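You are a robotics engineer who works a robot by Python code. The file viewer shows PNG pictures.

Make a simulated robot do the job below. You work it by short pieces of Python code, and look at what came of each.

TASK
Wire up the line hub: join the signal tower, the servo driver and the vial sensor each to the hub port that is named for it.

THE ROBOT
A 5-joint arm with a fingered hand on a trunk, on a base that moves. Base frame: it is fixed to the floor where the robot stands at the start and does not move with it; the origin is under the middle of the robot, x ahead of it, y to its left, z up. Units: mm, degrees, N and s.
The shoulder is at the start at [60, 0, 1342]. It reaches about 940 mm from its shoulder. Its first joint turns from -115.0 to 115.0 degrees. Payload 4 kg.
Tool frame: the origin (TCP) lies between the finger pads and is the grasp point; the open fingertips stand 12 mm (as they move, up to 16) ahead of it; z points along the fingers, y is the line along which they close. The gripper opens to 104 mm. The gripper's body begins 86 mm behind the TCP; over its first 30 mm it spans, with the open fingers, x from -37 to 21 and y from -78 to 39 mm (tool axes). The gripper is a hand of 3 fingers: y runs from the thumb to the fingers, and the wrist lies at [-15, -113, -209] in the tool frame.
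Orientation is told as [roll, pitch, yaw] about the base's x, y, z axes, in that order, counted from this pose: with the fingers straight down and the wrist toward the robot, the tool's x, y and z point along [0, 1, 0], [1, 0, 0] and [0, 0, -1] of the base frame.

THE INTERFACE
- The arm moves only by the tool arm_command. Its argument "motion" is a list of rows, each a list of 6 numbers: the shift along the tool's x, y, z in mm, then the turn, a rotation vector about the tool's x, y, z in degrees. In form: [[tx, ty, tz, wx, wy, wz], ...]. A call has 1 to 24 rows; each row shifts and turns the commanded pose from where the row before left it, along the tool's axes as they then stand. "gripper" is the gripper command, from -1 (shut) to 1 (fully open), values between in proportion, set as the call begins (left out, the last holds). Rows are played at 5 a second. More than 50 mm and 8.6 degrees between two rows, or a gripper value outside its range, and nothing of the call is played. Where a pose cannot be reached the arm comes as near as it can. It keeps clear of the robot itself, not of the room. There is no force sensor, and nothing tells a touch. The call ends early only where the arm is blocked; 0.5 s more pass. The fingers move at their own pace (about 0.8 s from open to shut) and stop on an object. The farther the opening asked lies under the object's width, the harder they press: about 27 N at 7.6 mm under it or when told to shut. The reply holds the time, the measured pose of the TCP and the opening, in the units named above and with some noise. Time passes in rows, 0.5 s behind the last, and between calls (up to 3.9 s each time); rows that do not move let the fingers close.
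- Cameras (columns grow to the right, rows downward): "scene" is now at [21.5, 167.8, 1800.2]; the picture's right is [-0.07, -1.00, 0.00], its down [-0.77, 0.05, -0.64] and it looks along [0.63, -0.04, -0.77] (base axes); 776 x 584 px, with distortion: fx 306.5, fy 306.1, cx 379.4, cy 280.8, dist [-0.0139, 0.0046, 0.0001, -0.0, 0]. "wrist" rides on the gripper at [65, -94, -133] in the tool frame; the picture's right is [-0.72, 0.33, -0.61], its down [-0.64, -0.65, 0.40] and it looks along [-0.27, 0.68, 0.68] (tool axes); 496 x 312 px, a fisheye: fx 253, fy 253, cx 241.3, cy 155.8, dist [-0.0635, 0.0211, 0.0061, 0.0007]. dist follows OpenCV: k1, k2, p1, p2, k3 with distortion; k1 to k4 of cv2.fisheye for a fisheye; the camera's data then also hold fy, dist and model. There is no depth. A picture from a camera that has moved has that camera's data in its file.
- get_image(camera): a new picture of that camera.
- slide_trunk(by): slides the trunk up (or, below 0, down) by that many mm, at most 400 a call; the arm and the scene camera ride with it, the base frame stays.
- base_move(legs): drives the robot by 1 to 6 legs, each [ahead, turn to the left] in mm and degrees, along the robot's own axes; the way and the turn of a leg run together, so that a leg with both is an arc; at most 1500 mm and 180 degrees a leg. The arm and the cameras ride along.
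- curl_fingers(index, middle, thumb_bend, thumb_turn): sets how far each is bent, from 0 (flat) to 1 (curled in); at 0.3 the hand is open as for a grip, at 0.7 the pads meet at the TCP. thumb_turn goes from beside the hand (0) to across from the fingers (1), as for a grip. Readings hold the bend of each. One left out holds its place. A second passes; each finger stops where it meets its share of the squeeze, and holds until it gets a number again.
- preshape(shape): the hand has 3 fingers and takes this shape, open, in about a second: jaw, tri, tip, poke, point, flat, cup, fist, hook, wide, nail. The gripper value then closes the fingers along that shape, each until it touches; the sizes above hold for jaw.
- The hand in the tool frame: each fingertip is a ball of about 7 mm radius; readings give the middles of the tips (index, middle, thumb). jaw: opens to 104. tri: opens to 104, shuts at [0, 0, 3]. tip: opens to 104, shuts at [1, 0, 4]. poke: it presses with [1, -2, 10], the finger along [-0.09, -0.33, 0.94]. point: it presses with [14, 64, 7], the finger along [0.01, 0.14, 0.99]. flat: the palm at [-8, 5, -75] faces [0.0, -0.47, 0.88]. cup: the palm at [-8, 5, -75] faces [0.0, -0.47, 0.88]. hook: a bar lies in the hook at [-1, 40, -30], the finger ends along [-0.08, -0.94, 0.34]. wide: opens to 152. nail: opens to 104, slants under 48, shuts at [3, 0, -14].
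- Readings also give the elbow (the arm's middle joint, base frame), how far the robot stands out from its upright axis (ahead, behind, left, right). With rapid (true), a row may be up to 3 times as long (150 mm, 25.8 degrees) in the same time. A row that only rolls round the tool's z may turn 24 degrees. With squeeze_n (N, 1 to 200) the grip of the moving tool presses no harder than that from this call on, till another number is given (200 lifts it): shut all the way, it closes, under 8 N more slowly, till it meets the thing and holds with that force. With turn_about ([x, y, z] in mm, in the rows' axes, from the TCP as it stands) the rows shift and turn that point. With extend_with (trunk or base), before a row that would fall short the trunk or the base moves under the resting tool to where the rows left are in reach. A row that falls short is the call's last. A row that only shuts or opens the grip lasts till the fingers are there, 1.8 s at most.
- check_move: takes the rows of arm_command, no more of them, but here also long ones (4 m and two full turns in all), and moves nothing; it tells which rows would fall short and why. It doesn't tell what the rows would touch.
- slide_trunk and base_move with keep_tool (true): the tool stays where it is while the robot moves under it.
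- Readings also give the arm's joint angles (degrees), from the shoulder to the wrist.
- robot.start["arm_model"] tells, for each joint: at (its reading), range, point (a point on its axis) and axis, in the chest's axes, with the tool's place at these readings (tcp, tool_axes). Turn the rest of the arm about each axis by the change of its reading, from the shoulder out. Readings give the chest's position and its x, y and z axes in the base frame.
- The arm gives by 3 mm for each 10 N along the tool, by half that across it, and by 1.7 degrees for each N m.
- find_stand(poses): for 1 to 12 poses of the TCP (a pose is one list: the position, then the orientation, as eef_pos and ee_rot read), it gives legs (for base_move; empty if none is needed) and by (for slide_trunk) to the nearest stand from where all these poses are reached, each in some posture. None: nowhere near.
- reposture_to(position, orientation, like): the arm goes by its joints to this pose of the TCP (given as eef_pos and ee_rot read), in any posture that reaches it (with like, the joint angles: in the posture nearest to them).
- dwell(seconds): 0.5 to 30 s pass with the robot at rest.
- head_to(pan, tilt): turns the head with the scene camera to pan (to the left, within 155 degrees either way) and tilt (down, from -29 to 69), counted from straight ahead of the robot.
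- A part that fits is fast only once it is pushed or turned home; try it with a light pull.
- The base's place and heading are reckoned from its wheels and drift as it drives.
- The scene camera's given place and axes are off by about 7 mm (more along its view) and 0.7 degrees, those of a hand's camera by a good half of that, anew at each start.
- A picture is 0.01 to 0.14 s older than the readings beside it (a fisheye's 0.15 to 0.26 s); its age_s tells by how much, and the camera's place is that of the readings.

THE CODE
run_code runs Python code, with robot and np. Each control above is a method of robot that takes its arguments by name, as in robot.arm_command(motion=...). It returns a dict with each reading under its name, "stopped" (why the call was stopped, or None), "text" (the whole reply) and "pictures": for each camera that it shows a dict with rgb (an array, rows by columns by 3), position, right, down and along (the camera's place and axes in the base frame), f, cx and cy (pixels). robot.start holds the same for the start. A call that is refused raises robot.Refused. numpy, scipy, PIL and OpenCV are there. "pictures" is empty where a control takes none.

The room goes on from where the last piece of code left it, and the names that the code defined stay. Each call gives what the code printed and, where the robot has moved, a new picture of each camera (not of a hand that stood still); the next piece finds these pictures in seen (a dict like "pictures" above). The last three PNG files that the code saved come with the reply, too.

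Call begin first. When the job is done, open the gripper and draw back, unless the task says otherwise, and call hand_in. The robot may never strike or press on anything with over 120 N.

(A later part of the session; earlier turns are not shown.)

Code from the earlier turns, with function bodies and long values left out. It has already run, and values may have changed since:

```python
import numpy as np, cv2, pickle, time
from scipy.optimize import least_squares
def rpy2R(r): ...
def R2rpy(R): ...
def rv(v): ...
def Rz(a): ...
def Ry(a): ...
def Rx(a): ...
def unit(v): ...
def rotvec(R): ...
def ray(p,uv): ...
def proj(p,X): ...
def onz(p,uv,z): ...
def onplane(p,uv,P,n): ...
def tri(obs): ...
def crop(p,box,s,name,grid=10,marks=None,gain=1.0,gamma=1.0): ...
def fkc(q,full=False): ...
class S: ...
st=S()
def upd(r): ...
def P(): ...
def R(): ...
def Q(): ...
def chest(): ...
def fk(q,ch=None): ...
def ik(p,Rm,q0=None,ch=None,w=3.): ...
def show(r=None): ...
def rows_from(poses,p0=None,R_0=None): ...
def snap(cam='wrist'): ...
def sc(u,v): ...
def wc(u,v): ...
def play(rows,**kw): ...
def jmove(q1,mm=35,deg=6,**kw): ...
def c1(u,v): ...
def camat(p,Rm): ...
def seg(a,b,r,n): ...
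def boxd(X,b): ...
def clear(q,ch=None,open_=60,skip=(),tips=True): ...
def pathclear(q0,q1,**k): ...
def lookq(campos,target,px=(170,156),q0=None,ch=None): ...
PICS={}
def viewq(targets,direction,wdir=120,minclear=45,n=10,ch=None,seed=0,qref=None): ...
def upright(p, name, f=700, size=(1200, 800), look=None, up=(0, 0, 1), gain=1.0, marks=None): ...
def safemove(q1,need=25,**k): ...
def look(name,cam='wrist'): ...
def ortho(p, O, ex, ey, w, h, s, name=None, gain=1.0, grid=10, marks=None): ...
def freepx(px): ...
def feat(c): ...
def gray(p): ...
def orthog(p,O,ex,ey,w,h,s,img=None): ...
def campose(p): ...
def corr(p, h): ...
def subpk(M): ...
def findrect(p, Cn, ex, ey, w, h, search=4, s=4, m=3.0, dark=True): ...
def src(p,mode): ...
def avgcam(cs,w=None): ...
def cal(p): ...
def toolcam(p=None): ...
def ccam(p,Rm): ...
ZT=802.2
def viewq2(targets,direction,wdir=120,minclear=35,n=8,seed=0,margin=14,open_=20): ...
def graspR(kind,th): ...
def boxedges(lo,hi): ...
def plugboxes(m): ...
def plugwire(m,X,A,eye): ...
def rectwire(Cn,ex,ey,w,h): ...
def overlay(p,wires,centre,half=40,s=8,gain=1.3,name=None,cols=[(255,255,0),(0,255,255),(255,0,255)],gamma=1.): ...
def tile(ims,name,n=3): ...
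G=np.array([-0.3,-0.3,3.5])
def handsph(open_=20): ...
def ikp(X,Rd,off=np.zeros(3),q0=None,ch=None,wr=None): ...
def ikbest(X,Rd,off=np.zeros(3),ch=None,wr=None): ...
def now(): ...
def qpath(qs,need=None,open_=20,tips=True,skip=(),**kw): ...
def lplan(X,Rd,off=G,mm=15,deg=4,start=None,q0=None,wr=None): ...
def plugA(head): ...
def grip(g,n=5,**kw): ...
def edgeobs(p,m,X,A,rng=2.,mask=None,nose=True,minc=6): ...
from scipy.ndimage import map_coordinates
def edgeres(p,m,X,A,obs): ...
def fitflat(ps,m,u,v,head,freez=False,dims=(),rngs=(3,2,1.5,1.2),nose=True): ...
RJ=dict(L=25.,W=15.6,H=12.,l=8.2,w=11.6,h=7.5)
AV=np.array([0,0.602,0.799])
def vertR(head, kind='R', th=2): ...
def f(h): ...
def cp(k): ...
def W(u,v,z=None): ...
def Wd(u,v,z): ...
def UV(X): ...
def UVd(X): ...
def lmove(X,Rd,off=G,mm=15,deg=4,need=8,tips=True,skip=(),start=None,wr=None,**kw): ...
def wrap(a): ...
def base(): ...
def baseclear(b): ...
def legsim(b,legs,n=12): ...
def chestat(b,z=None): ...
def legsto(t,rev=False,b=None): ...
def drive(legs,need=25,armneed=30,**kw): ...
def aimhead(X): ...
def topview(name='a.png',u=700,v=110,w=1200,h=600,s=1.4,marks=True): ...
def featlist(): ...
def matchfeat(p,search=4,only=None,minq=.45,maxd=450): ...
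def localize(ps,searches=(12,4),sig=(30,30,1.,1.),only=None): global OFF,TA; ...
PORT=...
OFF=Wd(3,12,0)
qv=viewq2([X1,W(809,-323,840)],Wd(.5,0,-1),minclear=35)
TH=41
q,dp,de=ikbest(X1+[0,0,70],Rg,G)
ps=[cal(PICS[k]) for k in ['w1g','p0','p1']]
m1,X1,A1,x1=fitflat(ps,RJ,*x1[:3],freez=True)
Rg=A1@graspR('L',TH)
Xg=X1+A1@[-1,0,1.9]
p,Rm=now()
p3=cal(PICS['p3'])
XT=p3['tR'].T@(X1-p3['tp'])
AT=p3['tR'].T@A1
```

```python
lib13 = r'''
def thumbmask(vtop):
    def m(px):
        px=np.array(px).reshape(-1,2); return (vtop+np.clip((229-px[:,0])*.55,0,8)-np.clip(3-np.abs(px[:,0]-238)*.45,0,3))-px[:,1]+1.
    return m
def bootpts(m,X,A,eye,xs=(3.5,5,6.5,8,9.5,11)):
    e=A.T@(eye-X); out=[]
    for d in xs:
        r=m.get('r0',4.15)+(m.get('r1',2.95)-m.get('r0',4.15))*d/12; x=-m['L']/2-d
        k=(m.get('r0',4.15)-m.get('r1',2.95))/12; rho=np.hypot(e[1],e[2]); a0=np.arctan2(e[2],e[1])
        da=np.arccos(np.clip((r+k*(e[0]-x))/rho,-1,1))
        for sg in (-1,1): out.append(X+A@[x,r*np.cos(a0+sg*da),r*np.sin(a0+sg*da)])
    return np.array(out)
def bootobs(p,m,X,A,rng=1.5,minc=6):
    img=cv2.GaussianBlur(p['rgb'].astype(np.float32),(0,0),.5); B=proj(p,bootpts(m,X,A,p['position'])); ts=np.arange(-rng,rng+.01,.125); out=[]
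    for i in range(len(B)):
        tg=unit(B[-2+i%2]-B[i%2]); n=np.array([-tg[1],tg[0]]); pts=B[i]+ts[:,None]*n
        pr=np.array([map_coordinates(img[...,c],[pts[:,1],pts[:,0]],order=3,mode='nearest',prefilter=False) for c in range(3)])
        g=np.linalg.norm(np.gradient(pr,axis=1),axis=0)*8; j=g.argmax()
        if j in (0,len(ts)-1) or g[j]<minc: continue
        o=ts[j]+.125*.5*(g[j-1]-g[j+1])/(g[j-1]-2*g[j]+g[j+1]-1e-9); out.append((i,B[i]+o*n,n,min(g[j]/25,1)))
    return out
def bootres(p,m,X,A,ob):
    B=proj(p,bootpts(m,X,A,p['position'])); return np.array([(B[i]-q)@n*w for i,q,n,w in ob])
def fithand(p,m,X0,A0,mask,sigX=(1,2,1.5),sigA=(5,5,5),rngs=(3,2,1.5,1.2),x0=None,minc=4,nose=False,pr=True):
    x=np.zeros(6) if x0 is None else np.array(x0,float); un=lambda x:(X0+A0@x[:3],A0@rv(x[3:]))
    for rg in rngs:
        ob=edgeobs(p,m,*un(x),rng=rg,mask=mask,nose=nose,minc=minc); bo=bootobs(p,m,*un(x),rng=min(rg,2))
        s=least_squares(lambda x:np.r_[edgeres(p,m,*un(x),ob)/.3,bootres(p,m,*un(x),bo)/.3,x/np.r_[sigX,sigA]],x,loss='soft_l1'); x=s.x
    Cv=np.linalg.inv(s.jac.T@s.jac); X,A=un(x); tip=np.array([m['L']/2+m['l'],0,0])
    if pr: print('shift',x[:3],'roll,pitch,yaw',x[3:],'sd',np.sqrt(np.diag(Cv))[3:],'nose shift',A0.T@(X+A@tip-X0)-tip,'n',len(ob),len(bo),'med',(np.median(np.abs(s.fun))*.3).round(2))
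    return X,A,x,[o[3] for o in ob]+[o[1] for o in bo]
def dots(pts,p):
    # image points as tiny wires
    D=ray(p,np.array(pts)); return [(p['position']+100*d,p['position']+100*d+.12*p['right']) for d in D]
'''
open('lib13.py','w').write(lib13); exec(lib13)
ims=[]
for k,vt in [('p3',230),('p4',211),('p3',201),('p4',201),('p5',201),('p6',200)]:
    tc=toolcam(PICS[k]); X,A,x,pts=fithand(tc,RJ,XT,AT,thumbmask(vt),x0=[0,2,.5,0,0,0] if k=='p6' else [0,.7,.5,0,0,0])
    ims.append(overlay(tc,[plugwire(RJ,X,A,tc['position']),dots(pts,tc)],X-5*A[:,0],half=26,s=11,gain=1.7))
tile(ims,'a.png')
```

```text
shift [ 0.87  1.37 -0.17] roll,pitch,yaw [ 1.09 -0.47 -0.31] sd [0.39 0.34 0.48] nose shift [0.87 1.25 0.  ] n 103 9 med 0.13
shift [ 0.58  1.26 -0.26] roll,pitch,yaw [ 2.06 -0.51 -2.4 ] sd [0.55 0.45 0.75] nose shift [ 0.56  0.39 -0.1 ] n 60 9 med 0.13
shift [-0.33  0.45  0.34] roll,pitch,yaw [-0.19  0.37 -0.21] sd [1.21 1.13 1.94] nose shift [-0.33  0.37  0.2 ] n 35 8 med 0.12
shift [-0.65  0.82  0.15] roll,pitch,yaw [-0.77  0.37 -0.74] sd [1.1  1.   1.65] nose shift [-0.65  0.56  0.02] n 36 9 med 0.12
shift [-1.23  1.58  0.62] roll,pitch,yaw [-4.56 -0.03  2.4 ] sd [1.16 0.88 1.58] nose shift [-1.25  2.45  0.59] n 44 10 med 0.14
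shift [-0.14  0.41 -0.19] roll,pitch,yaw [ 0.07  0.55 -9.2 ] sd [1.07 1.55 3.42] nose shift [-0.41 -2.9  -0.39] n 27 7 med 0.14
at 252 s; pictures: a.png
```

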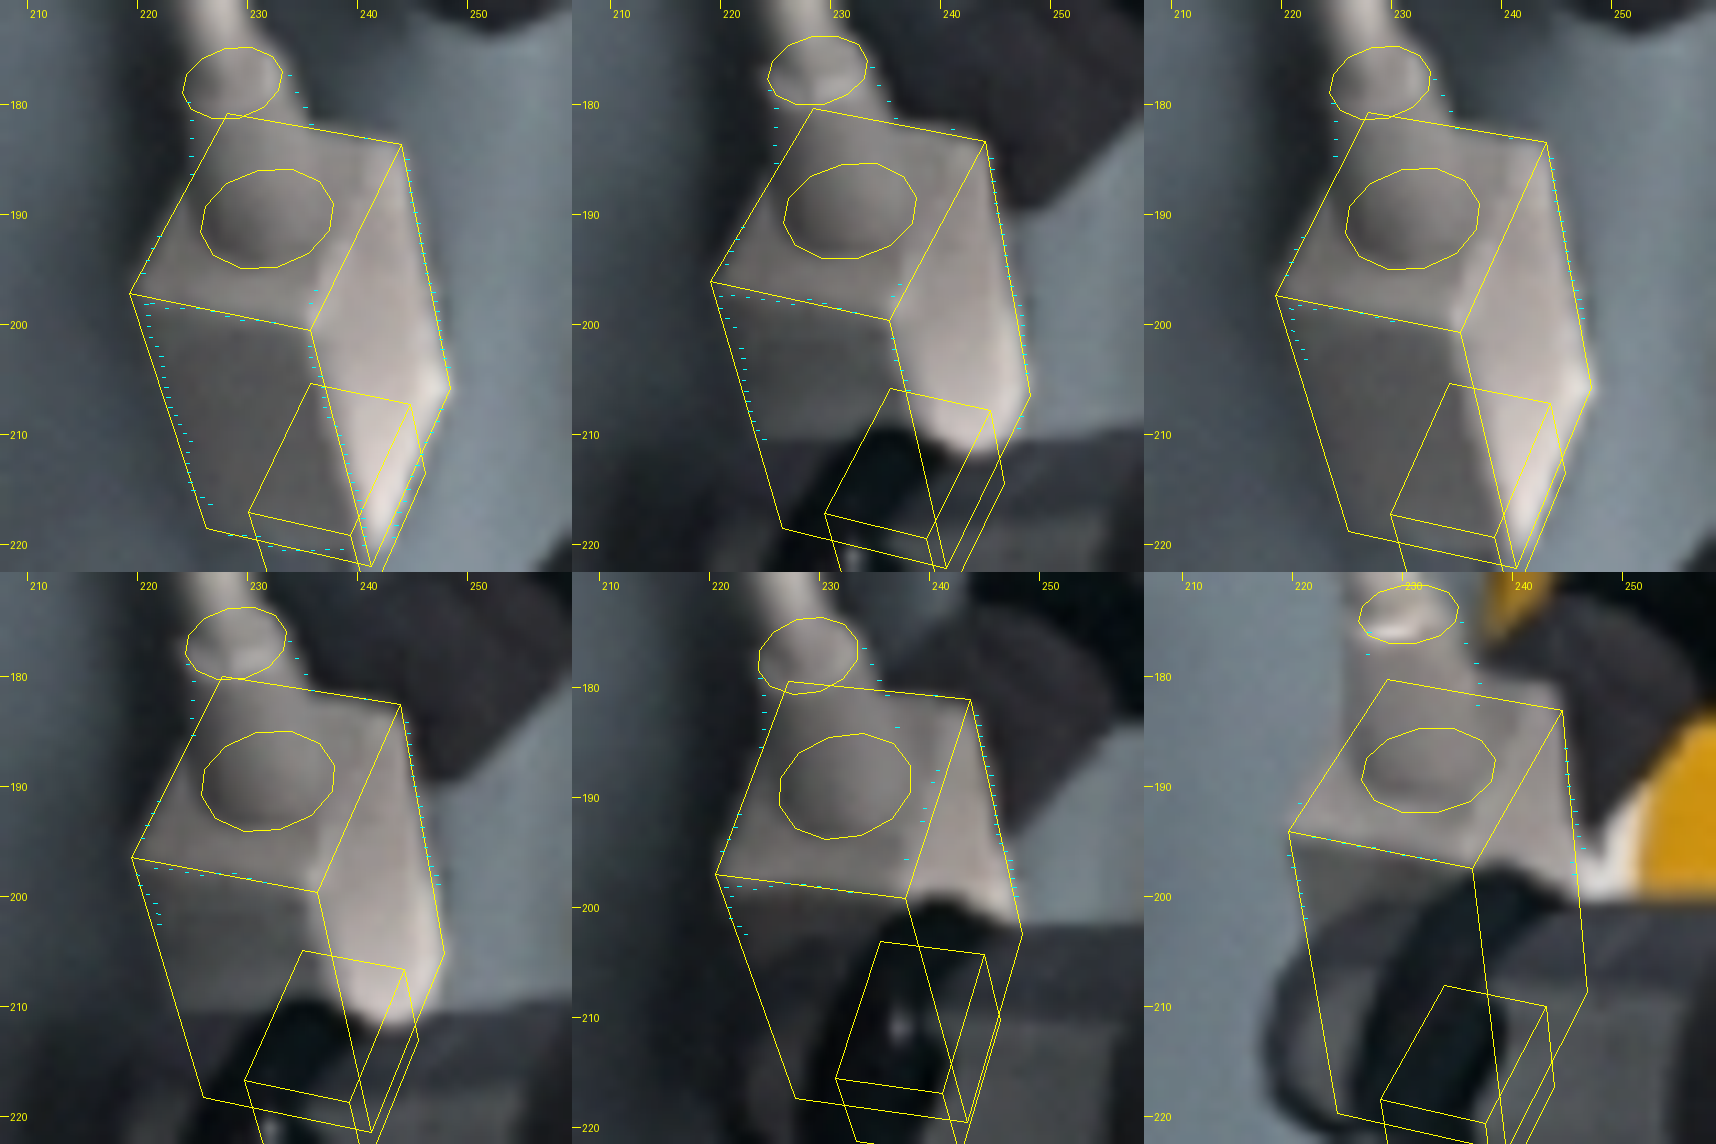

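```python
p,Rm=now(); lmove(Xg+[0,0,2.0],Rm,mm=5,tips=False)
grip(0.15,n=6); 
p,Rm=now(); lmove(p+Rm@G+[0,0,3],Rm,mm=5,tips=False); look('p1')
lib14 = r'''
def nomask(px): return np.full(len(np.array(px).reshape(-1,2)),99.)
def fitflat2(ps,m,x0,vts,rngs=(3,2,1.5,1.2),sigz=.4,z0=0.):
    # plug flat on the table, seen in pictures with the thumb's top at row vt (None: general hand mask)
    x=np.r_[x0[:3],z0]; un=lambda x:(W(x[0],x[1],ZT+m['H']/2+x[3]),plugA(x[2]))
    for rg in rngs:
        ob=[edgeobs(p,m,*un(x),rng=rg,nose=False,mask=None if vt is None else thumbmask(vt),minc=4) for p,vt in zip(ps,vts)]
        bo=[bootobs(p,m,*un(x),rng=min(rg,2)) if vt else [] for p,vt in zip(ps,vts)]
        s=least_squares(lambda x:np.r_[np.concatenate([np.r_[edgeres(p,m,*un(x),o),bootres(p,m,*un(x),b)] for p,o,b in zip(ps,ob,bo)])/.3,(x[3]-z0)/sigz*3],x,loss='soft_l1'); x=s.x
    print('fit u,v,head,dz',x,'n',[len(o) for o in ob],'med',(np.median(np.abs(s.fun))*.3).round(2))
    return un(x)+(x,)
'''
open('lib14.py','w').write(lib14); exec(lib14)
p=cal(PICS['p1']); X1,A1,x1=fitflat2([p],RJ,[712.5,-338.8,-50],[230],rngs=(5,4,3,2,1.5),z0=-1.6)
overlay(p,[plugwire(RJ,X1,A1,p['position'])],X1,half=36,s=9,name='a.png',gain=1.7);
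```

```text
at [ 713.11 -337.48  811.28] err [1.31 0.54 0.97] rot err [0.03 0.02 0.05] q [ 98.1  69.3  95.9 -38.1 -55.7] gap 12.3
gap 60.7 tips [[-0.8, 37.6, 4.3], [-9.3, -4.0, -47.3], [0.0, -37.6, 3.6]] None
at [ 712.38 -337.98  814.25] err [-0.55 -0.53 -0.06] rot err [ 0.   -0.05 -0.  ] q [ 98.1  68.8  96.2 -38.  -55.7] gap 60.7
fit u,v,head,dz [ 713.95 -336.59  -53.18   -1.65] n [105] med 0.2
at 257 s; pictures: scene, wrist, a.png
```

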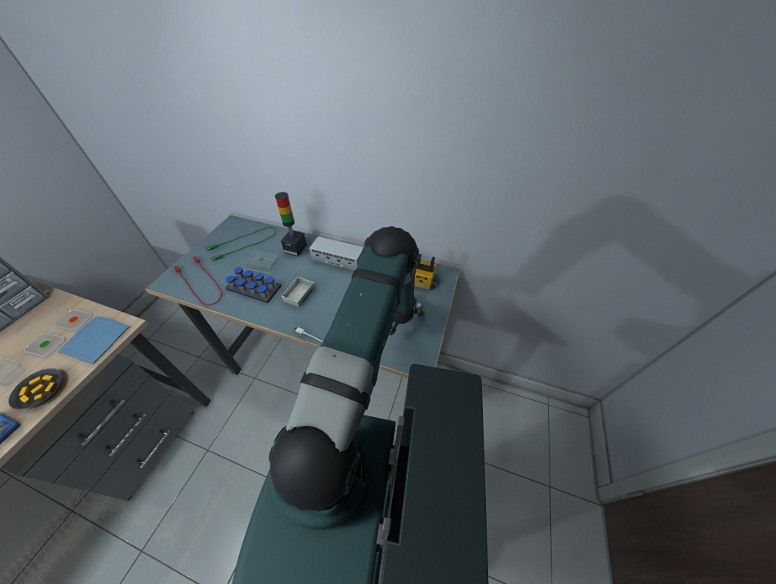

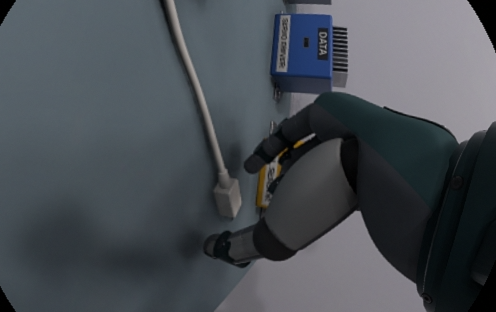

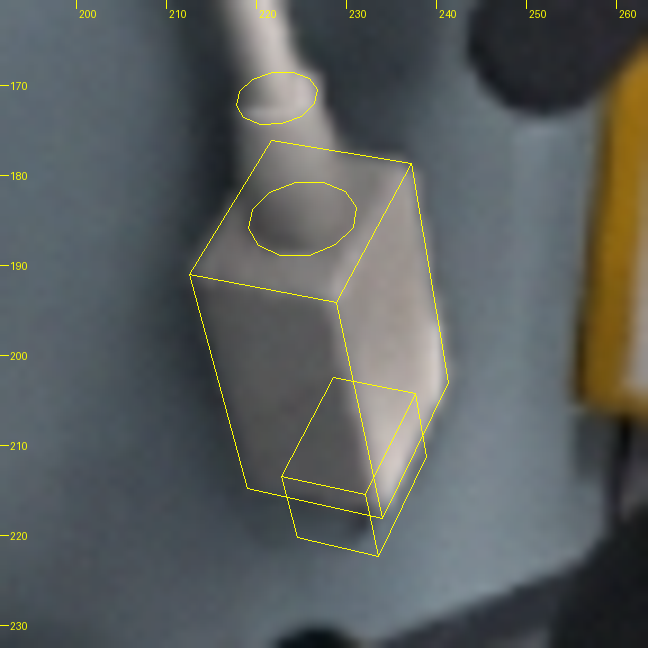

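```python
lib15 = r'''
G=np.array([0,0.7,3.8])
def gR(kind,th): return graspR(kind,th)@Rx(-1.8)
def standerr(b,X,Rd,off=None,z=None):
    q,dp,de=ikbest(X,Rd,G if off is None else off,chestat(b,z)); return q,dp,de
def bestdrive(X,Rd,off=None):
    off=G if off is None else off
    wv=UV(X+Rd@(np.array([-15,-113,-209.])-off))[:2]; a=UVd(Rd@AV)[:2]; b=base(); h=np.array([np.cos(np.radians(b[2])),np.sin(np.radians(b[2]))])
    c,Cm=chest(); j=UV(c+Cm@[60,-.2,0])[:2]; s=np.linalg.solve(np.c_[h,unit(a)],wv-j); return s
def rise(dz,mm=10,**k):
    p,Rm=now(); return lmove(p+Rm@G+[0,0,dz],Rm,off=G,mm=mm,tips=False,need=2,**k)
'''
open('lib15.py','w').write(lib15); exec(lib15)
TH=45
rise(45)
s=bestdrive(X1,A1@gR('L',TH)); print(s)
drive([[float(s[0]),0]],armneed=15)
lmove(X1+[0,0,45],A1@gR('L',TH),off=G); look('p0')
p=cal(PICS['p0']); localize([p],searches=(6,3),sig=(5,5,.5,.3)); 
lmove(X1+[0,0,12],A1@gR('L',TH),off=G,tips=False); look('p1')
ps=[cal(PICS[k]) for k in ['p0','p1']]
X1,A1,x1=fitflat2(ps,RJ,x1,[None,230],rngs=(5,4,3,2,1.5),z0=-1.,sigz=3)
tile([overlay(p,[plugwire(RJ,X1,A1,p['position'])],X1,half=36,s=8,gain=1.7) for p in ps],'a.png'); print(X1)
```

```text
at [ 712.91 -337.62  860.19] err [-0.38 -0.34  1.39] rot err [ 0. -0. -0.] q [ 98.1  61.6 101.1 -35.7 -55.7] gap 60.7
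[ 57.54 460.56]
legs [[57.5, 0.0]] base clear 78 arm clear 44.6
base [  86.14 -321.93   98.58] wanted [  84.23 -321.25   98.58] None
at [ 714.23 -337.62  852.42] err [ 0.28 -1.03  0.88] rot err [ 0.24 -0.05 -0.27] q [103.   64.7  98.7 -40.  -57.7] gap 60.7
localize du,dv,dz,dyaw [-1.   -2.44 -0.18  0.01] feat [['servo.port', 'servo.name']] res px 0.15 TA 11.03 OFF [-0.73  1.63  0.63]
at [ 714.24 -334.62  818.85] err [-0.71 -0.48  0.13] rot err [ 0.1   0.05 -0.09] q [102.9  70.   95.  -41.5 -57.8] gap 60.7
fit u,v,head,dz [ 712.25 -333.49  -51.99   -0.33] n [110, 110] med 0.29
[ 762.16 -189.43  808.5 ]
at 263 s; pictures: scene, wrist, a.png
```

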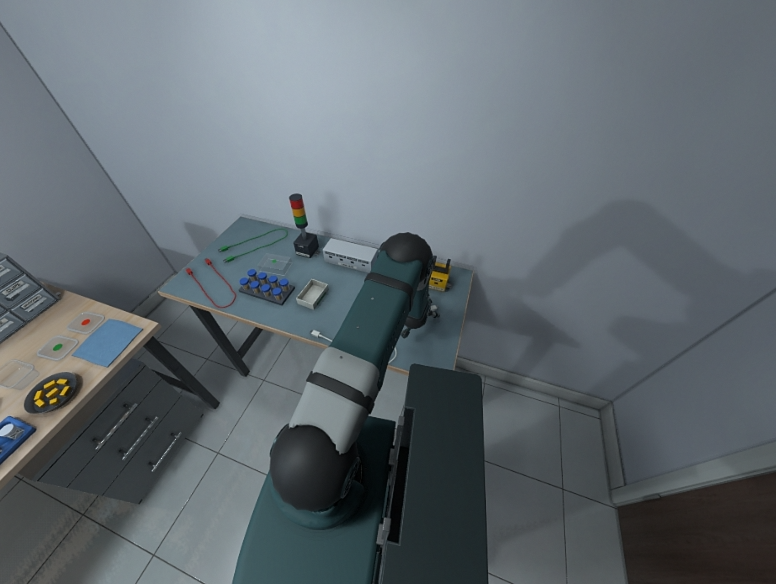

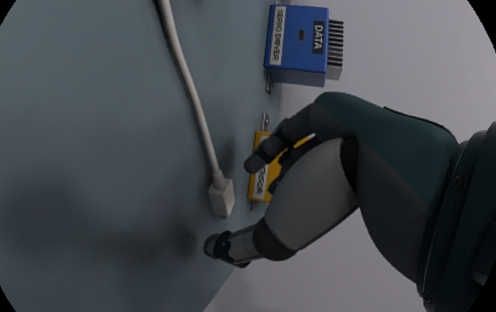

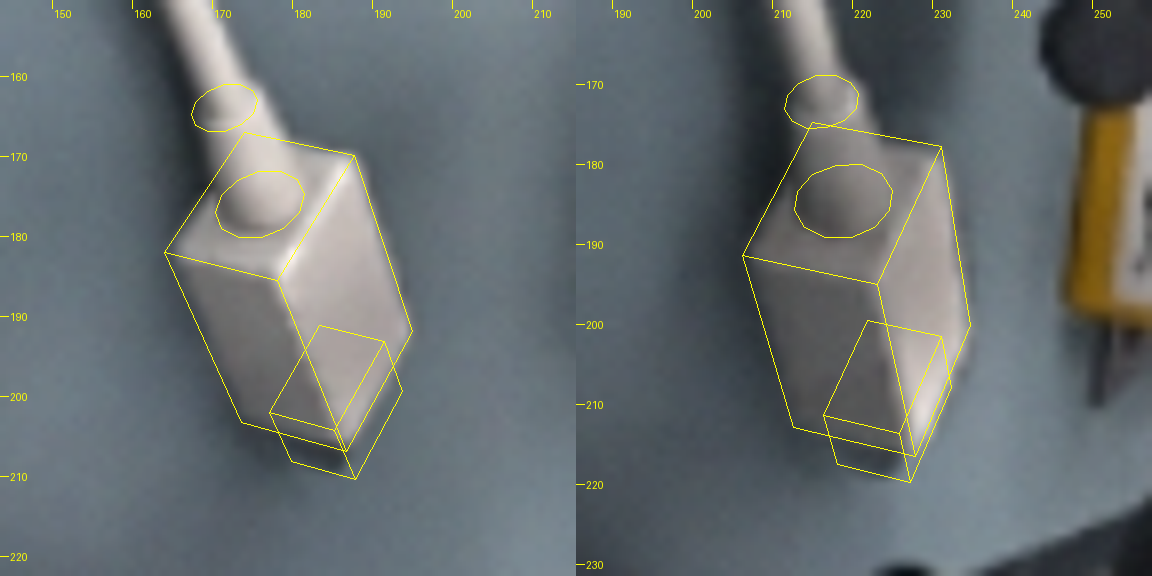

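```python
OFF[2]=0; ZT=801.7
ps=[cal(PICS[k]) for k in ['p0','p1']]
X1,A1,x1=fitflat2(ps,RJ,x1,[None,230],rngs=(3,2,1.5),z0=0,sigz=.2)
Rg=A1@gR('L',TH); Xg=X1+A1@[2,0,3.4]
lmove(Xg+[0,0,3],Rg,off=G,mm=4,tips=False); lmove(Xg,Rg,off=G,mm=2,tips=False); look('p3')
p3=cal(PICS['p3']); X3,A3,x3=fitflat2([p3],RJ,x1,[230],rngs=(3,2,1.5),z0=0,sigz=.2)
print('pinch point in plug axes',A3.T@(p3['tp']+p3['tR']@G-X3))
XT=p3['tR'].T@(X3-p3['tp']); AT=p3['tR'].T@A3
grip(-0.55,n=6); look('p4')
grip(-1,n=7,squeeze_n=12); look('p5')
rise(30,mm=5); look('p6'); print(st.r['fingertips'])
ims=[]
for k,vt in [('p3',230),('p4',211),('p5',202),('p6',202)]:
    tc=toolcam(PICS[k]); X,A,x,pts=fithand(tc,RJ,XT,AT,thumbmask(vt))
    ims.append(overlay(tc,[plugwire(RJ,X,A,tc['position']),dots(pts,tc)],XT-5*AT[:,0],half=28,s=11,gain=1.7))
tile(ims,'a.png',n=2)
```

```text
fit u,v,head,dz [ 712.96 -333.71  -52.11    0.49] n [110, 110] med 0.32
at [ 713.65 -335.43  813.79] err [-0.54 -0.14 -0.8 ] rot err [-0.73 -0.2  -0.55] q [102.9  70.9  94.7 -42.4 -58.8] gap 60.7
at [ 714.51 -336.    811.94] err [ 0.32 -0.72  0.34] rot err [-0.65  0.21 -0.73] q [103.   71.1  94.1 -41.6 -58.7] gap 60.7
fit u,v,head,dz [ 712.67 -334.18  -53.39   -0.54] n [95] med 0.21
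pinch point in plug axes [2.93 0.44 4.24]
gap 24.4 tips [[0.6, 18.8, 4.2], [-9.3, -4.0, -47.3], [-0.5, -20.3, 3.6]] None
gap 14.4 tips [[0.0, 13.0, 2.9], [-8.1, -2.4, -58.8], [0.6, -11.8, 1.8]] None
at [ 714.81 -335.37  843.37] err [0.62 0.66 2.09] rot err [ 0.03 -0.09  0.1 ] q [102.9  66.3  97.6 -40.3 -58.7] gap 14.4
[[0.0, 13.0, 2.9], [-7.5, -1.8, -58.6], [0.6, -11.8, 1.8]]
shift [ 4.44  3.8  -1.72] roll,pitch,yaw [ 1.1  -1.39 -1.07] sd [0.47 0.39 0.73] nose shift [ 4.43  3.41 -1.22] n 101 10 med 0.19
shift [ 0.69 -1.75 -0.36] roll,pitch,yaw [ 1.12 -0.13 -0.38] sd [0.53 0.39 0.73] nose shift [ 0.69 -1.89 -0.31] n 69 9 med 0.15
shift [ 1.78  1.32 -0.7 ] roll,pitch,yaw [ 0.13  0.8  -0.14] sd [0.74 0.83 1.63] nose shift [ 1.78  1.27 -0.99] n 55 10 med 0.13
shift [ 1.05  0.76 -0.28] roll,pitch,yaw [-1.17 -0.35  0.83] sd [0.66 0.98 1.86] nose shift [ 1.05  1.06 -0.15] n 54 5 med 0.11
at 273 s; pictures: scene, wrist, a.png
```

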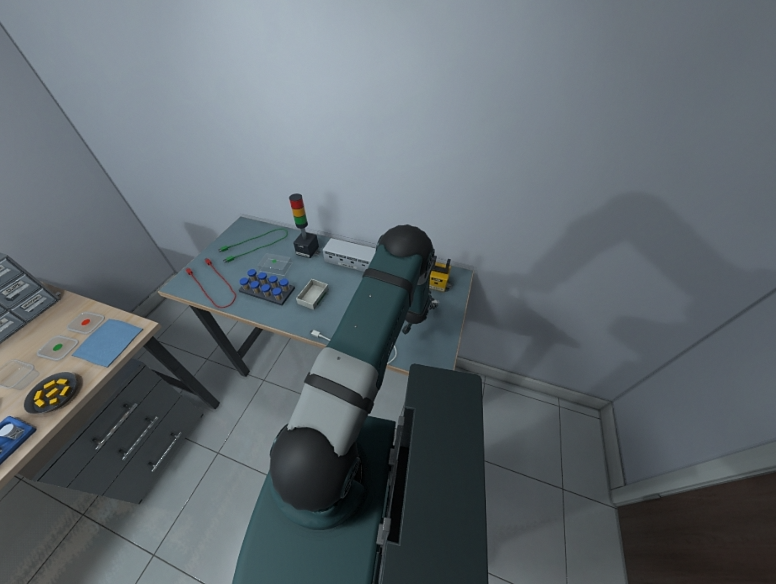

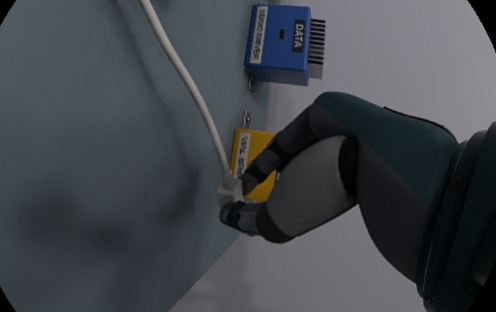

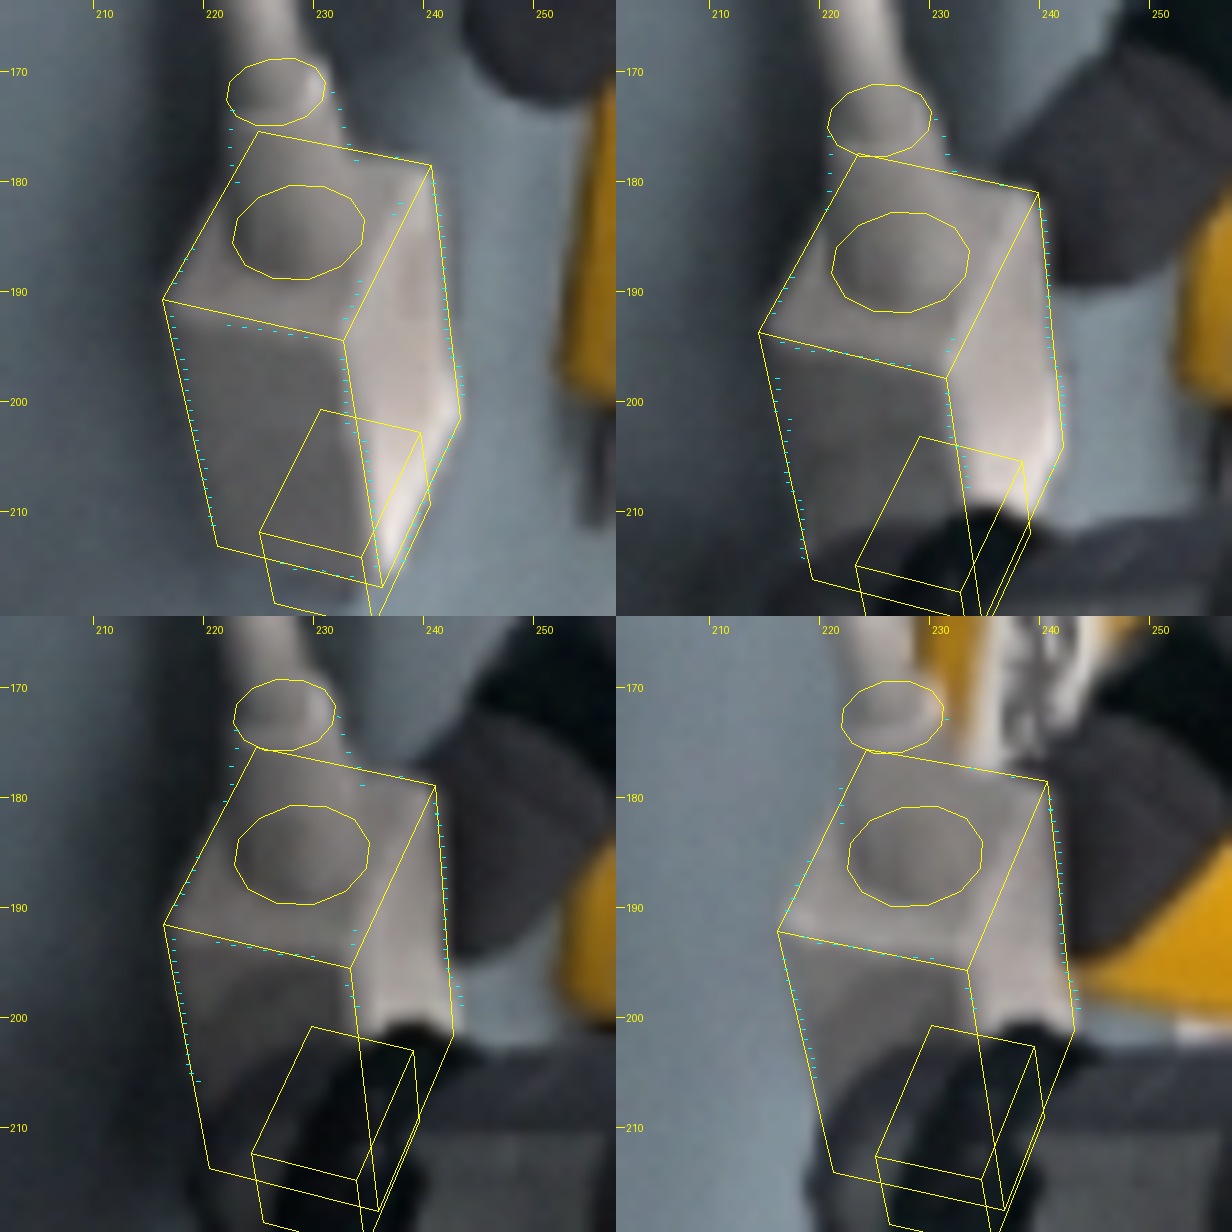

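```python
def shiftof(a,b,box):
    x0,y0,x1,y1=box; A=gray(a); B=gray(b); M=cv2.matchTemplate(B[y0-7:y1+7,x0-7:x1+7],A[y0:y1,x0:x1],cv2.TM_CCOEFF_NORMED); k=subpk(M)
    return np.array([k[0]-7,k[1]-7]) if k else np.array([np.nan]*2)
ref=PICS['p6']; bx=(246,10,300,80); bp=(214,184,238,198)
def rep(tag):
    p=snap(); p['r']=st.r; print(tag,'bg',shiftof(ref,p,bx),'plug',shiftof(ref,p,bp),'eef',st.r['eef_pos'],st.r['ee_rot'],'q',Q(),'pic',p['position'])
rep('same')
for i in range(2): upd(robot.dwell(seconds=1)); rep('dwell')
for i in range(6): upd(robot.arm_command(motion=[[0]*6]*3)); robot.dwell(seconds=.5); rep('zero')
for i in range(2): upd(robot.arm_command(motion=[[0]*6]*12)); robot.dwell(seconds=.5); rep('zero12')
for i in range(3): upd(robot.arm_command(motion=[[0]*6]*1)); robot.dwell(seconds=.5); rep('zero1')
```

```text
same bg [0. 0.] plug [0.07 0.04] eef [762.2, -189.4, 845.7] [-45.4, -0.7, 49.6] q [102.9  66.3  97.6 -40.3 -58.7] pic [ 595.3 -169.7  889.8]
dwell bg [0.03 0.02] plug [0.04 0.03] eef [762.2, -189.4, 845.7] [-45.4, -0.7, 49.6] q [102.9  66.3  97.6 -40.3 -58.7] pic [ 595.3 -169.7  889.8]
dwell bg [0.04 0.02] plug [0.04 0.02] eef [762.2, -189.4, 845.7] [-45.4, -0.7, 49.6] q [102.9  66.3  97.6 -40.3 -58.7] pic [ 595.3 -169.7  889.8]
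zero bg [0.04 0.03] plug [-0.33  0.13] eef [762.2, -189.4, 845.7] [-45.4, -0.7, 49.6] q [102.9  66.3  97.6 -40.3 -58.7] pic [ 595.3 -169.7  889.8]
zero bg [0.04 0.02] plug [-0.33  0.14] eef [762.2, -189.4, 845.7] [-45.4, -0.7, 49.6] q [102.9  66.3  97.6 -40.3 -58.7] pic [ 595.3 -169.7  889.8]
zero bg [0.04 0.01] plug [-0.33  0.12] eef [762.2, -189.4, 845.7] [-45.4, -0.7, 49.6] q [102.9  66.3  97.6 -40.3 -58.7] pic [ 595.3 -169.7  889.8]
zero bg [0.04 0.02] plug [-0.32  0.13] eef [762.2, -189.4, 845.7] [-45.4, -0.7, 49.6] q [102.9  66.3  97.6 -40.3 -58.7] pic [ 595.3 -169.7  889.8]
zero bg [0.05 0.03] plug [-0.31  0.15] eef [762.2, -189.4, 845.7] [-45.4, -0.7, 49.6] q [102.9  66.3  97.6 -40.3 -58.7] pic [ 595.3 -169.7  889.8]
zero bg [0.04 0.02] plug [-0.32  0.15] eef [762.2, -189.4, 845.7] [-45.4, -0.7, 49.6] q [102.9  66.3  97.6 -40.3 -58.7] pic [ 595.3 -169.7  889.8]
zero12 bg [0.03 0.02] plug [-0.33  0.22] eef [762.2, -189.4, 845.7] [-45.4, -0.7, 49.6] q [102.9  66.3  97.6 -40.3 -58.7] pic [ 595.3 -169.7  889.8]
zero12 bg [0.03 0.02] plug [-0.36  0.4 ] eef [762.2, -189.4, 845.7] [-45.4, -0.7, 49.6] q [102.9  66.3  97.6 -40.3 -58.7] pic [ 595.3 -169.7  889.8]
zero1 bg [0.04 0.02] plug [-0.37  0.36] eef [762.2, -189.4, 845.7] [-45.4, -0.7, 49.6] q [102.9  66.3  97.6 -40.3 -58.7] pic [ 595.3 -169.7  889.8]
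zero1 bg [0.04 0.02] plug [-0.39  0.34] eef [762.2, -189.4, 845.7] [-45.4, -0.7, 49.6] q [102.9  66.3  97.6 -40.3 -58.7] pic [ 595.3 -169.7  889.8]
zero1 bg [0.04 0.02] plug [-0.36  0.38] eef [762.2, -189.4, 845.7] [-45.4, -0.7, 49.6] q [102.9  66.3  97.6 -40.3 -58.7] pic [ 595.3 -169.7  889.8]
at 290 s; pictures: scene, wrist
```

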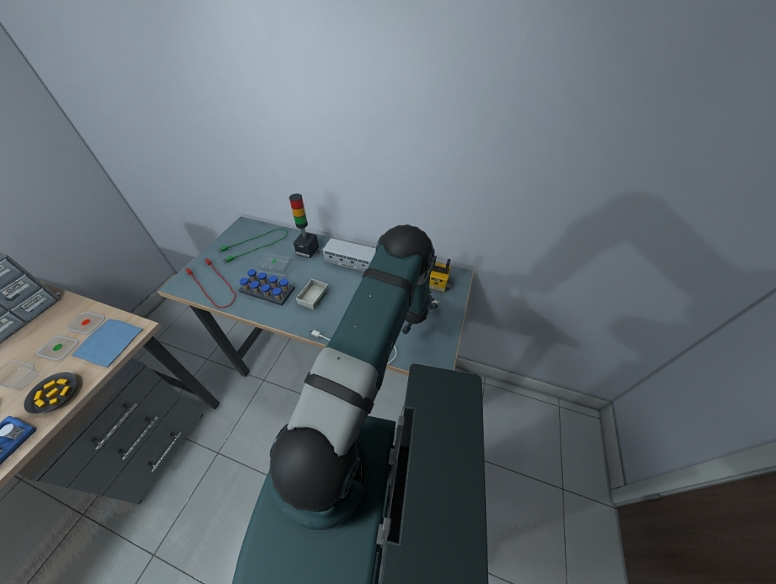

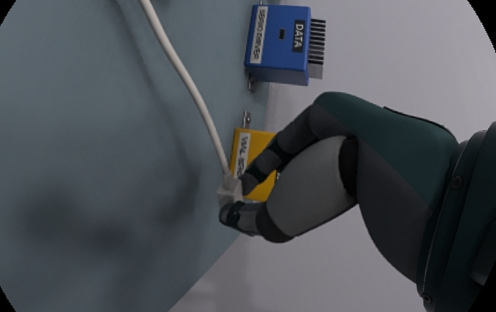

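```python
lib16 = r'''
FREEYAW=np.diag([1,1,0.02])
def carry(legs,X0,X1=None,Rd=None,dmm=70,ddeg=7,need=25,armneed=22):
    # drive in short pieces; between them the arm brings the pinch back over its spot (attitude kept, heading free)
    X1=X0 if X1 is None else X1; Rd=now()[1] if Rd is None else Rd
    pieces=[]
    for d,a in legs:
        n=int(np.ceil(max(abs(d)/dmm,abs(a)/ddeg))); pieces+=[[d/n,a/n]]*n
    S_=legsim(base(),legs); c=min(baseclear(b) for b in S_); print('base clear',round(c),'pieces',len(pieces))
    if c<min(need,baseclear(base())-2): raise RuntimeError('no room')
    def plan(b,q,Rd,i):
        B=legsim(b,[pieces[i]],n=2); X=X0+(X1-X0)*(i+.5)/len(pieces)
        q1,dp,de=ikp(X,Rd,G,q,chestat(B[1]),wr=FREEYAW)
        cl=min([clear(q1,chestat(x),open_=14) for x in B]+[pathclear(q,q1,ch=chestat(b),open_=14)],key=lambda a:a[0])
        if dp>1 or cl[0]<armneed or np.abs(de[:2]).max()>12: raise RuntimeError('piece %d: %.1f %s %s %s'%(i,dp,de,cl,q1))
        return q1,Rz(de[2])@Rd,B[-1]
    b,q,Rr=base(),Q(),Rd
    for i in range(len(pieces)): q,Rr,b=plan(b,q,Rr,i)
    print('last q',q)
    for i in range(len(pieces)):
        q1,Rd,_=plan(base(),Q(),Rd,i); r=jmove(q1,mm=20)
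        if not r['stopped']: r=upd(robot.base_move(legs=[[float(v) for v in pieces[i]]]))
        if r['stopped']: raise RuntimeError(r['text'])
    print('base',base(),'wanted',S_[-1],'pinch',UV(P()),'gap',st.r['finger_gap'])
def inspose(name,m,XH,AH,out=0.):
    # tool pose for the plug's nose tip 'out' mm before the socket's mouth
    A=plugA(0); tip=XH+AH@[m['L']/2+m['l'],0,0]; Rd=A@AH.T
    return W(PORT[name][0]-out,PORT[name][1],840.),Rd,tip
'''
open('lib16.py','w').write(lib16); exec(lib16)
tc=toolcam(snap()); XH,AH,x,pts=fithand(tc,RJ,XT,AT,thumbmask(202),sigA=(2,2,2))
Xi,Ri,tip=inspose('sensor',RJ,XH,AH,0)
wv=UV(Xi+Ri@(np.array([-15,-113,-209.])-tip)); a=UVd(Ri@AV); ha=np.degrees(np.arctan2(a[1],a[0])); print(wv,ha)
def standfor(Xi,Ri,off,D,head):
    wv=UV(Xi+Ri@(np.array([-15,-113,-209.])-off))[:2]; a=unit(UVd(Ri@AV)[:2]); h=np.array([np.cos(np.radians(head)),np.sin(np.radians(head))])
    return np.r_[wv-D*a-65.5*h,head]
t=standfor(Xi,Ri,tip,595,106); legs=legsto(t[:2],rev=True); print(t,legs)
rise(60)
carry(legs,W(700,-325,ZT+105))
aimhead(W(700,-250)); topview();
```

```text
shift [-0.28 -0.95  0.31] roll,pitch,yaw [-3.31  0.7  -0.51] sd [1.   0.72 1.32] nose shift [-0.28 -1.14  0.07] n 46 3 med 0.1
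[ 653.99 -452.42  993.77] 50.19655371481497
[ 291.15 -972.48  106.  ] [[0.0, 8.781900594351498], [-684.1202391958949, 0.0]]
at [ 715.22 -336.28  902.11] err [ 0.37 -0.89 -1.17] rot err [-0.   -0.   -0.05] q [103.   57.3 103.1 -36.8 -58.7] gap 14.2
base clear 31 pieces 12
last q [ 53.87  62.08  88.61 -27.09 -58.72]
base [ 289.3  -962.66  107.27] wanted [ 291.15 -972.48  107.35] pinch [ 709.4  -362.96  909.3 ] gap 14.5
at 325 s; pictures: scene, wrist, a.png
```

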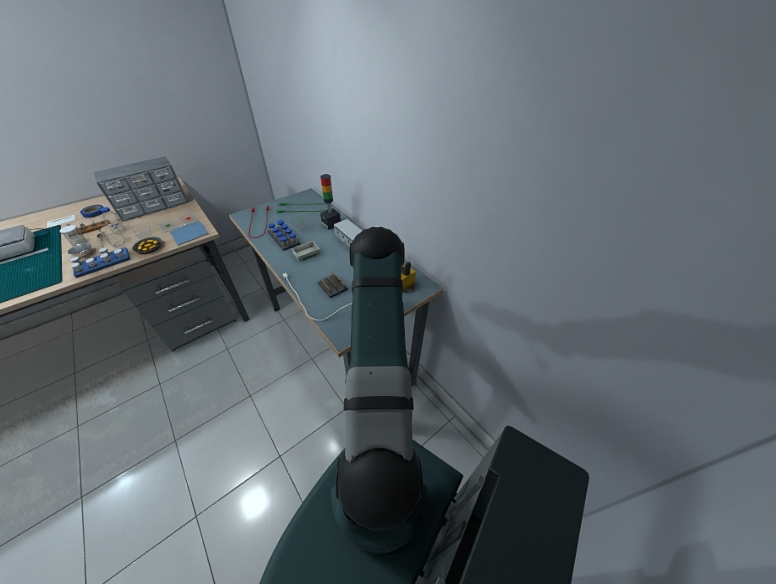

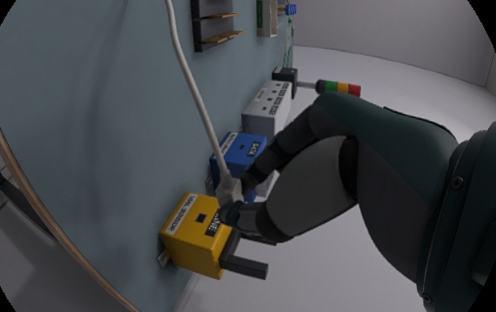

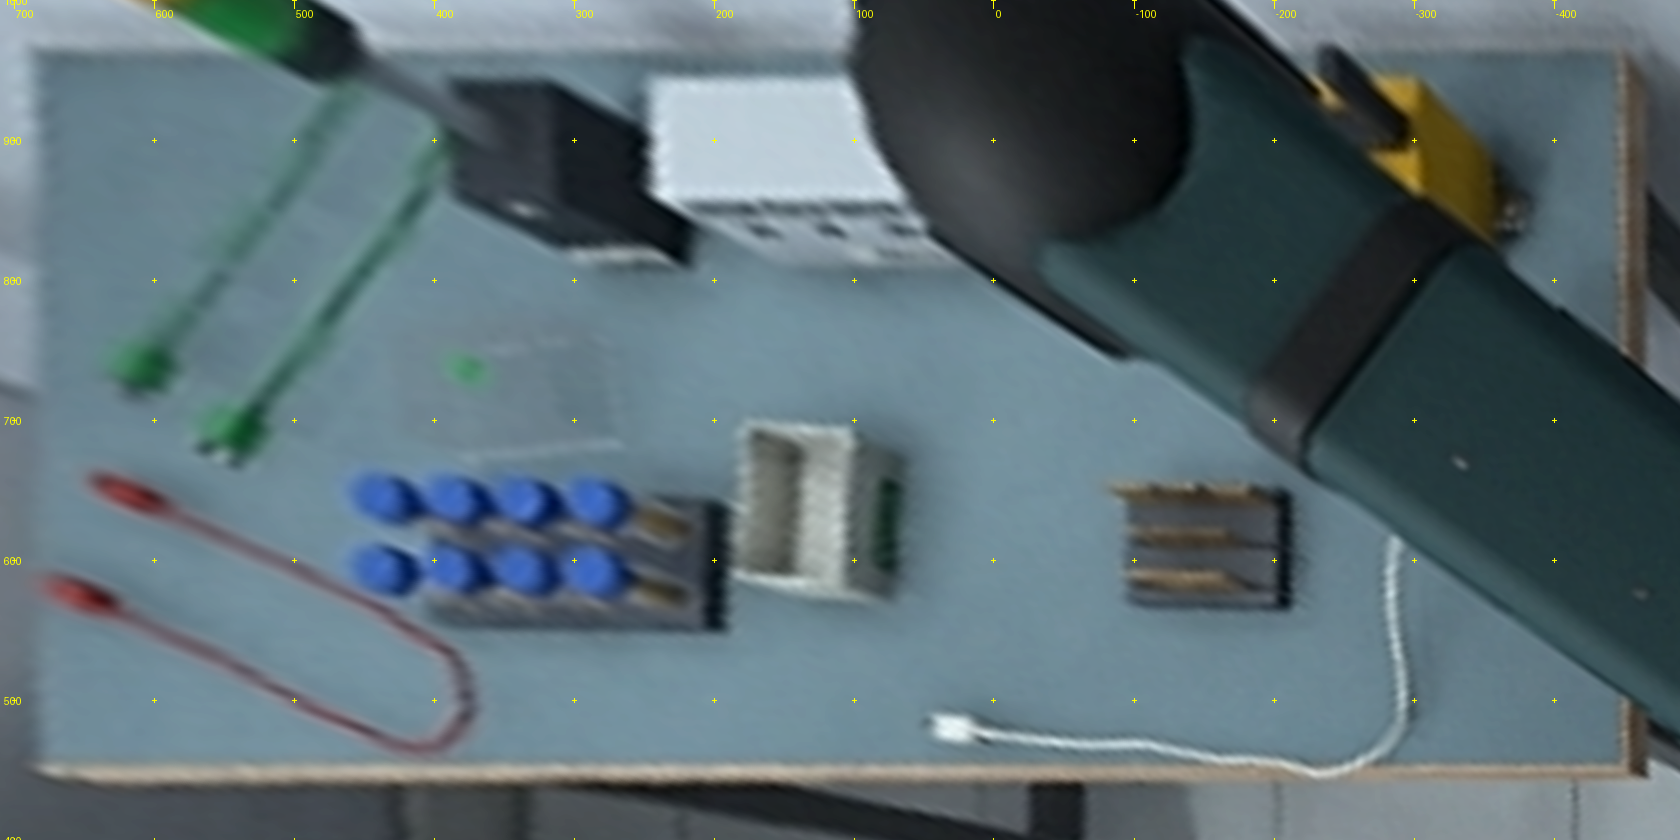

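```python
Xi,Ri,tip=inspose('sensor',RJ,XT,AT,0)
lmove(W(740,-323,ZT+80),Ri,off=tip); look('i0')
localize([cal(PICS['i0'])],searches=(12,4),sig=(15,15,.3,.7))
Xi,Ri,tip=inspose('sensor',RJ,XT,AT,0)
lmove(W(750,-280,ZT+60),Ri,off=tip); look('i1')
lmove(W(750,-350,ZT+38),Ri,off=tip); look('i2')
lmove(W(765,-323,ZT+38),Ri,off=tip); look('i3')
localize([cal(PICS[k]) for k in ['i0','i1','i2','i3']],searches=(4,3),sig=(5,5,.3,.7))
ims=[]
for k in ['p6','i0','i1','i2','i3']:
    tc=toolcam(PICS[k]); X,A,x,pts=fithand(tc,RJ,XT,AT,thumbmask(202),sigX=(1.5,.3,1.5),sigA=(4,4,4))
    ims.append(overlay(tc,[plugwire(RJ,X,A,tc['position']),dots(pts,tc)],XT-5*AT[:,0],half=24,s=11,gain=1.7))
print('plug y at pinch',(XT+AT@[2,0,3.4]))
tile(ims,'a.png',n=3)
p=cal(PICS['i3']); print([(o[0],np.round(o[3],1),round(float(o[4]),2)) for o in matchfeat(p)])
overlay(p,[rectwire(W(809.8,-323.6,840),Wd(0,-1,0),Wd(0,0,1),13,9)+rectwire(W(809.8,-323.6,813.8),Wd(0,-1,0),Wd(0,0,1),67,12.5)],W(809.8,-323.6,840),half=60,s=7,name='b.png',gain=1.5);
```

```text
at [ 738.34 -324.    881.37] err [-1.66 -1.   -0.33] rot err [1.3  2.13 3.78] q [ 53.2  68.1  78.  -22.2 -55.8] gap 14.5
localize du,dv,dz,dyaw [-2.72  5.68  0.    0.01] feat [['sensor.port']] res px 0.0 TA 11.04 OFF [-4.55  6.51  0.  ]
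at [ 751.46 -279.15  863.58] err [1.46 0.85 1.88] rot err [2.09 2.82 4.56] q [ 51.7  77.2  61.  -14.5 -54.6] gap 13.6
at [ 750.15 -350.    838.41] err [ 0.15 -0.   -1.29] rot err [1.35 1.45 2.66] q [ 54.7  73.3  76.7 -26.6 -56.3] gap 13.6
at [ 764.68 -324.31  839.85] err [-0.32 -1.31  0.15] rot err [1.15 1.61 2.93] q [ 54.4  76.7  67.7 -20.7 -56.4] gap 13.6
localize du,dv,dz,dyaw [ 1.14  0.28  0.07 -0.04] feat [['sensor.port'], ['sensor.port'], [], []] res px 0.48 TA 11.0 OFF [-3.29  7.64  0.07]
shift [0.63 0.09 0.01] roll,pitch,yaw [-1.3  -0.53 -0.28] sd [0.6  0.83 1.45] nose shift [ 0.63 -0.    0.2 ] n 52 5 med 0.15
shift [ 1.69 -0.07  0.27] roll,pitch,yaw [-3.65 -7.37 -2.53] sd [0.54 1.04 1.84] nose shift [ 1.5  -0.89  2.95] n 53 10 med 0.19
shift [-0.53  0.1  -0.79] roll,pitch,yaw [-0.73 -3.45 -5.11] sd [0.48 0.95 1.74] nose shift [-0.65 -1.74  0.47] n 56 5 med 0.18
shift [ 2.57  0.32 -0.32] roll,pitch,yaw [-2.31 -8.16 -5.76] sd [0.57 1.11 1.93] nose shift [ 2.25 -1.69  2.66] n 53 10 med 0.26
shift [ 1.43  0.34 -0.44] roll,pitch,yaw [-1.87 -6.35 -3.54] sd [0.56 1.08 1.84] nose shift [ 1.26 -0.9   1.87] n 55 8 med 0.27
plug y at pinch [1.26 0.28 3.71]
[]
at 332 s; pictures: scene, wrist, a.png, b.png
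```

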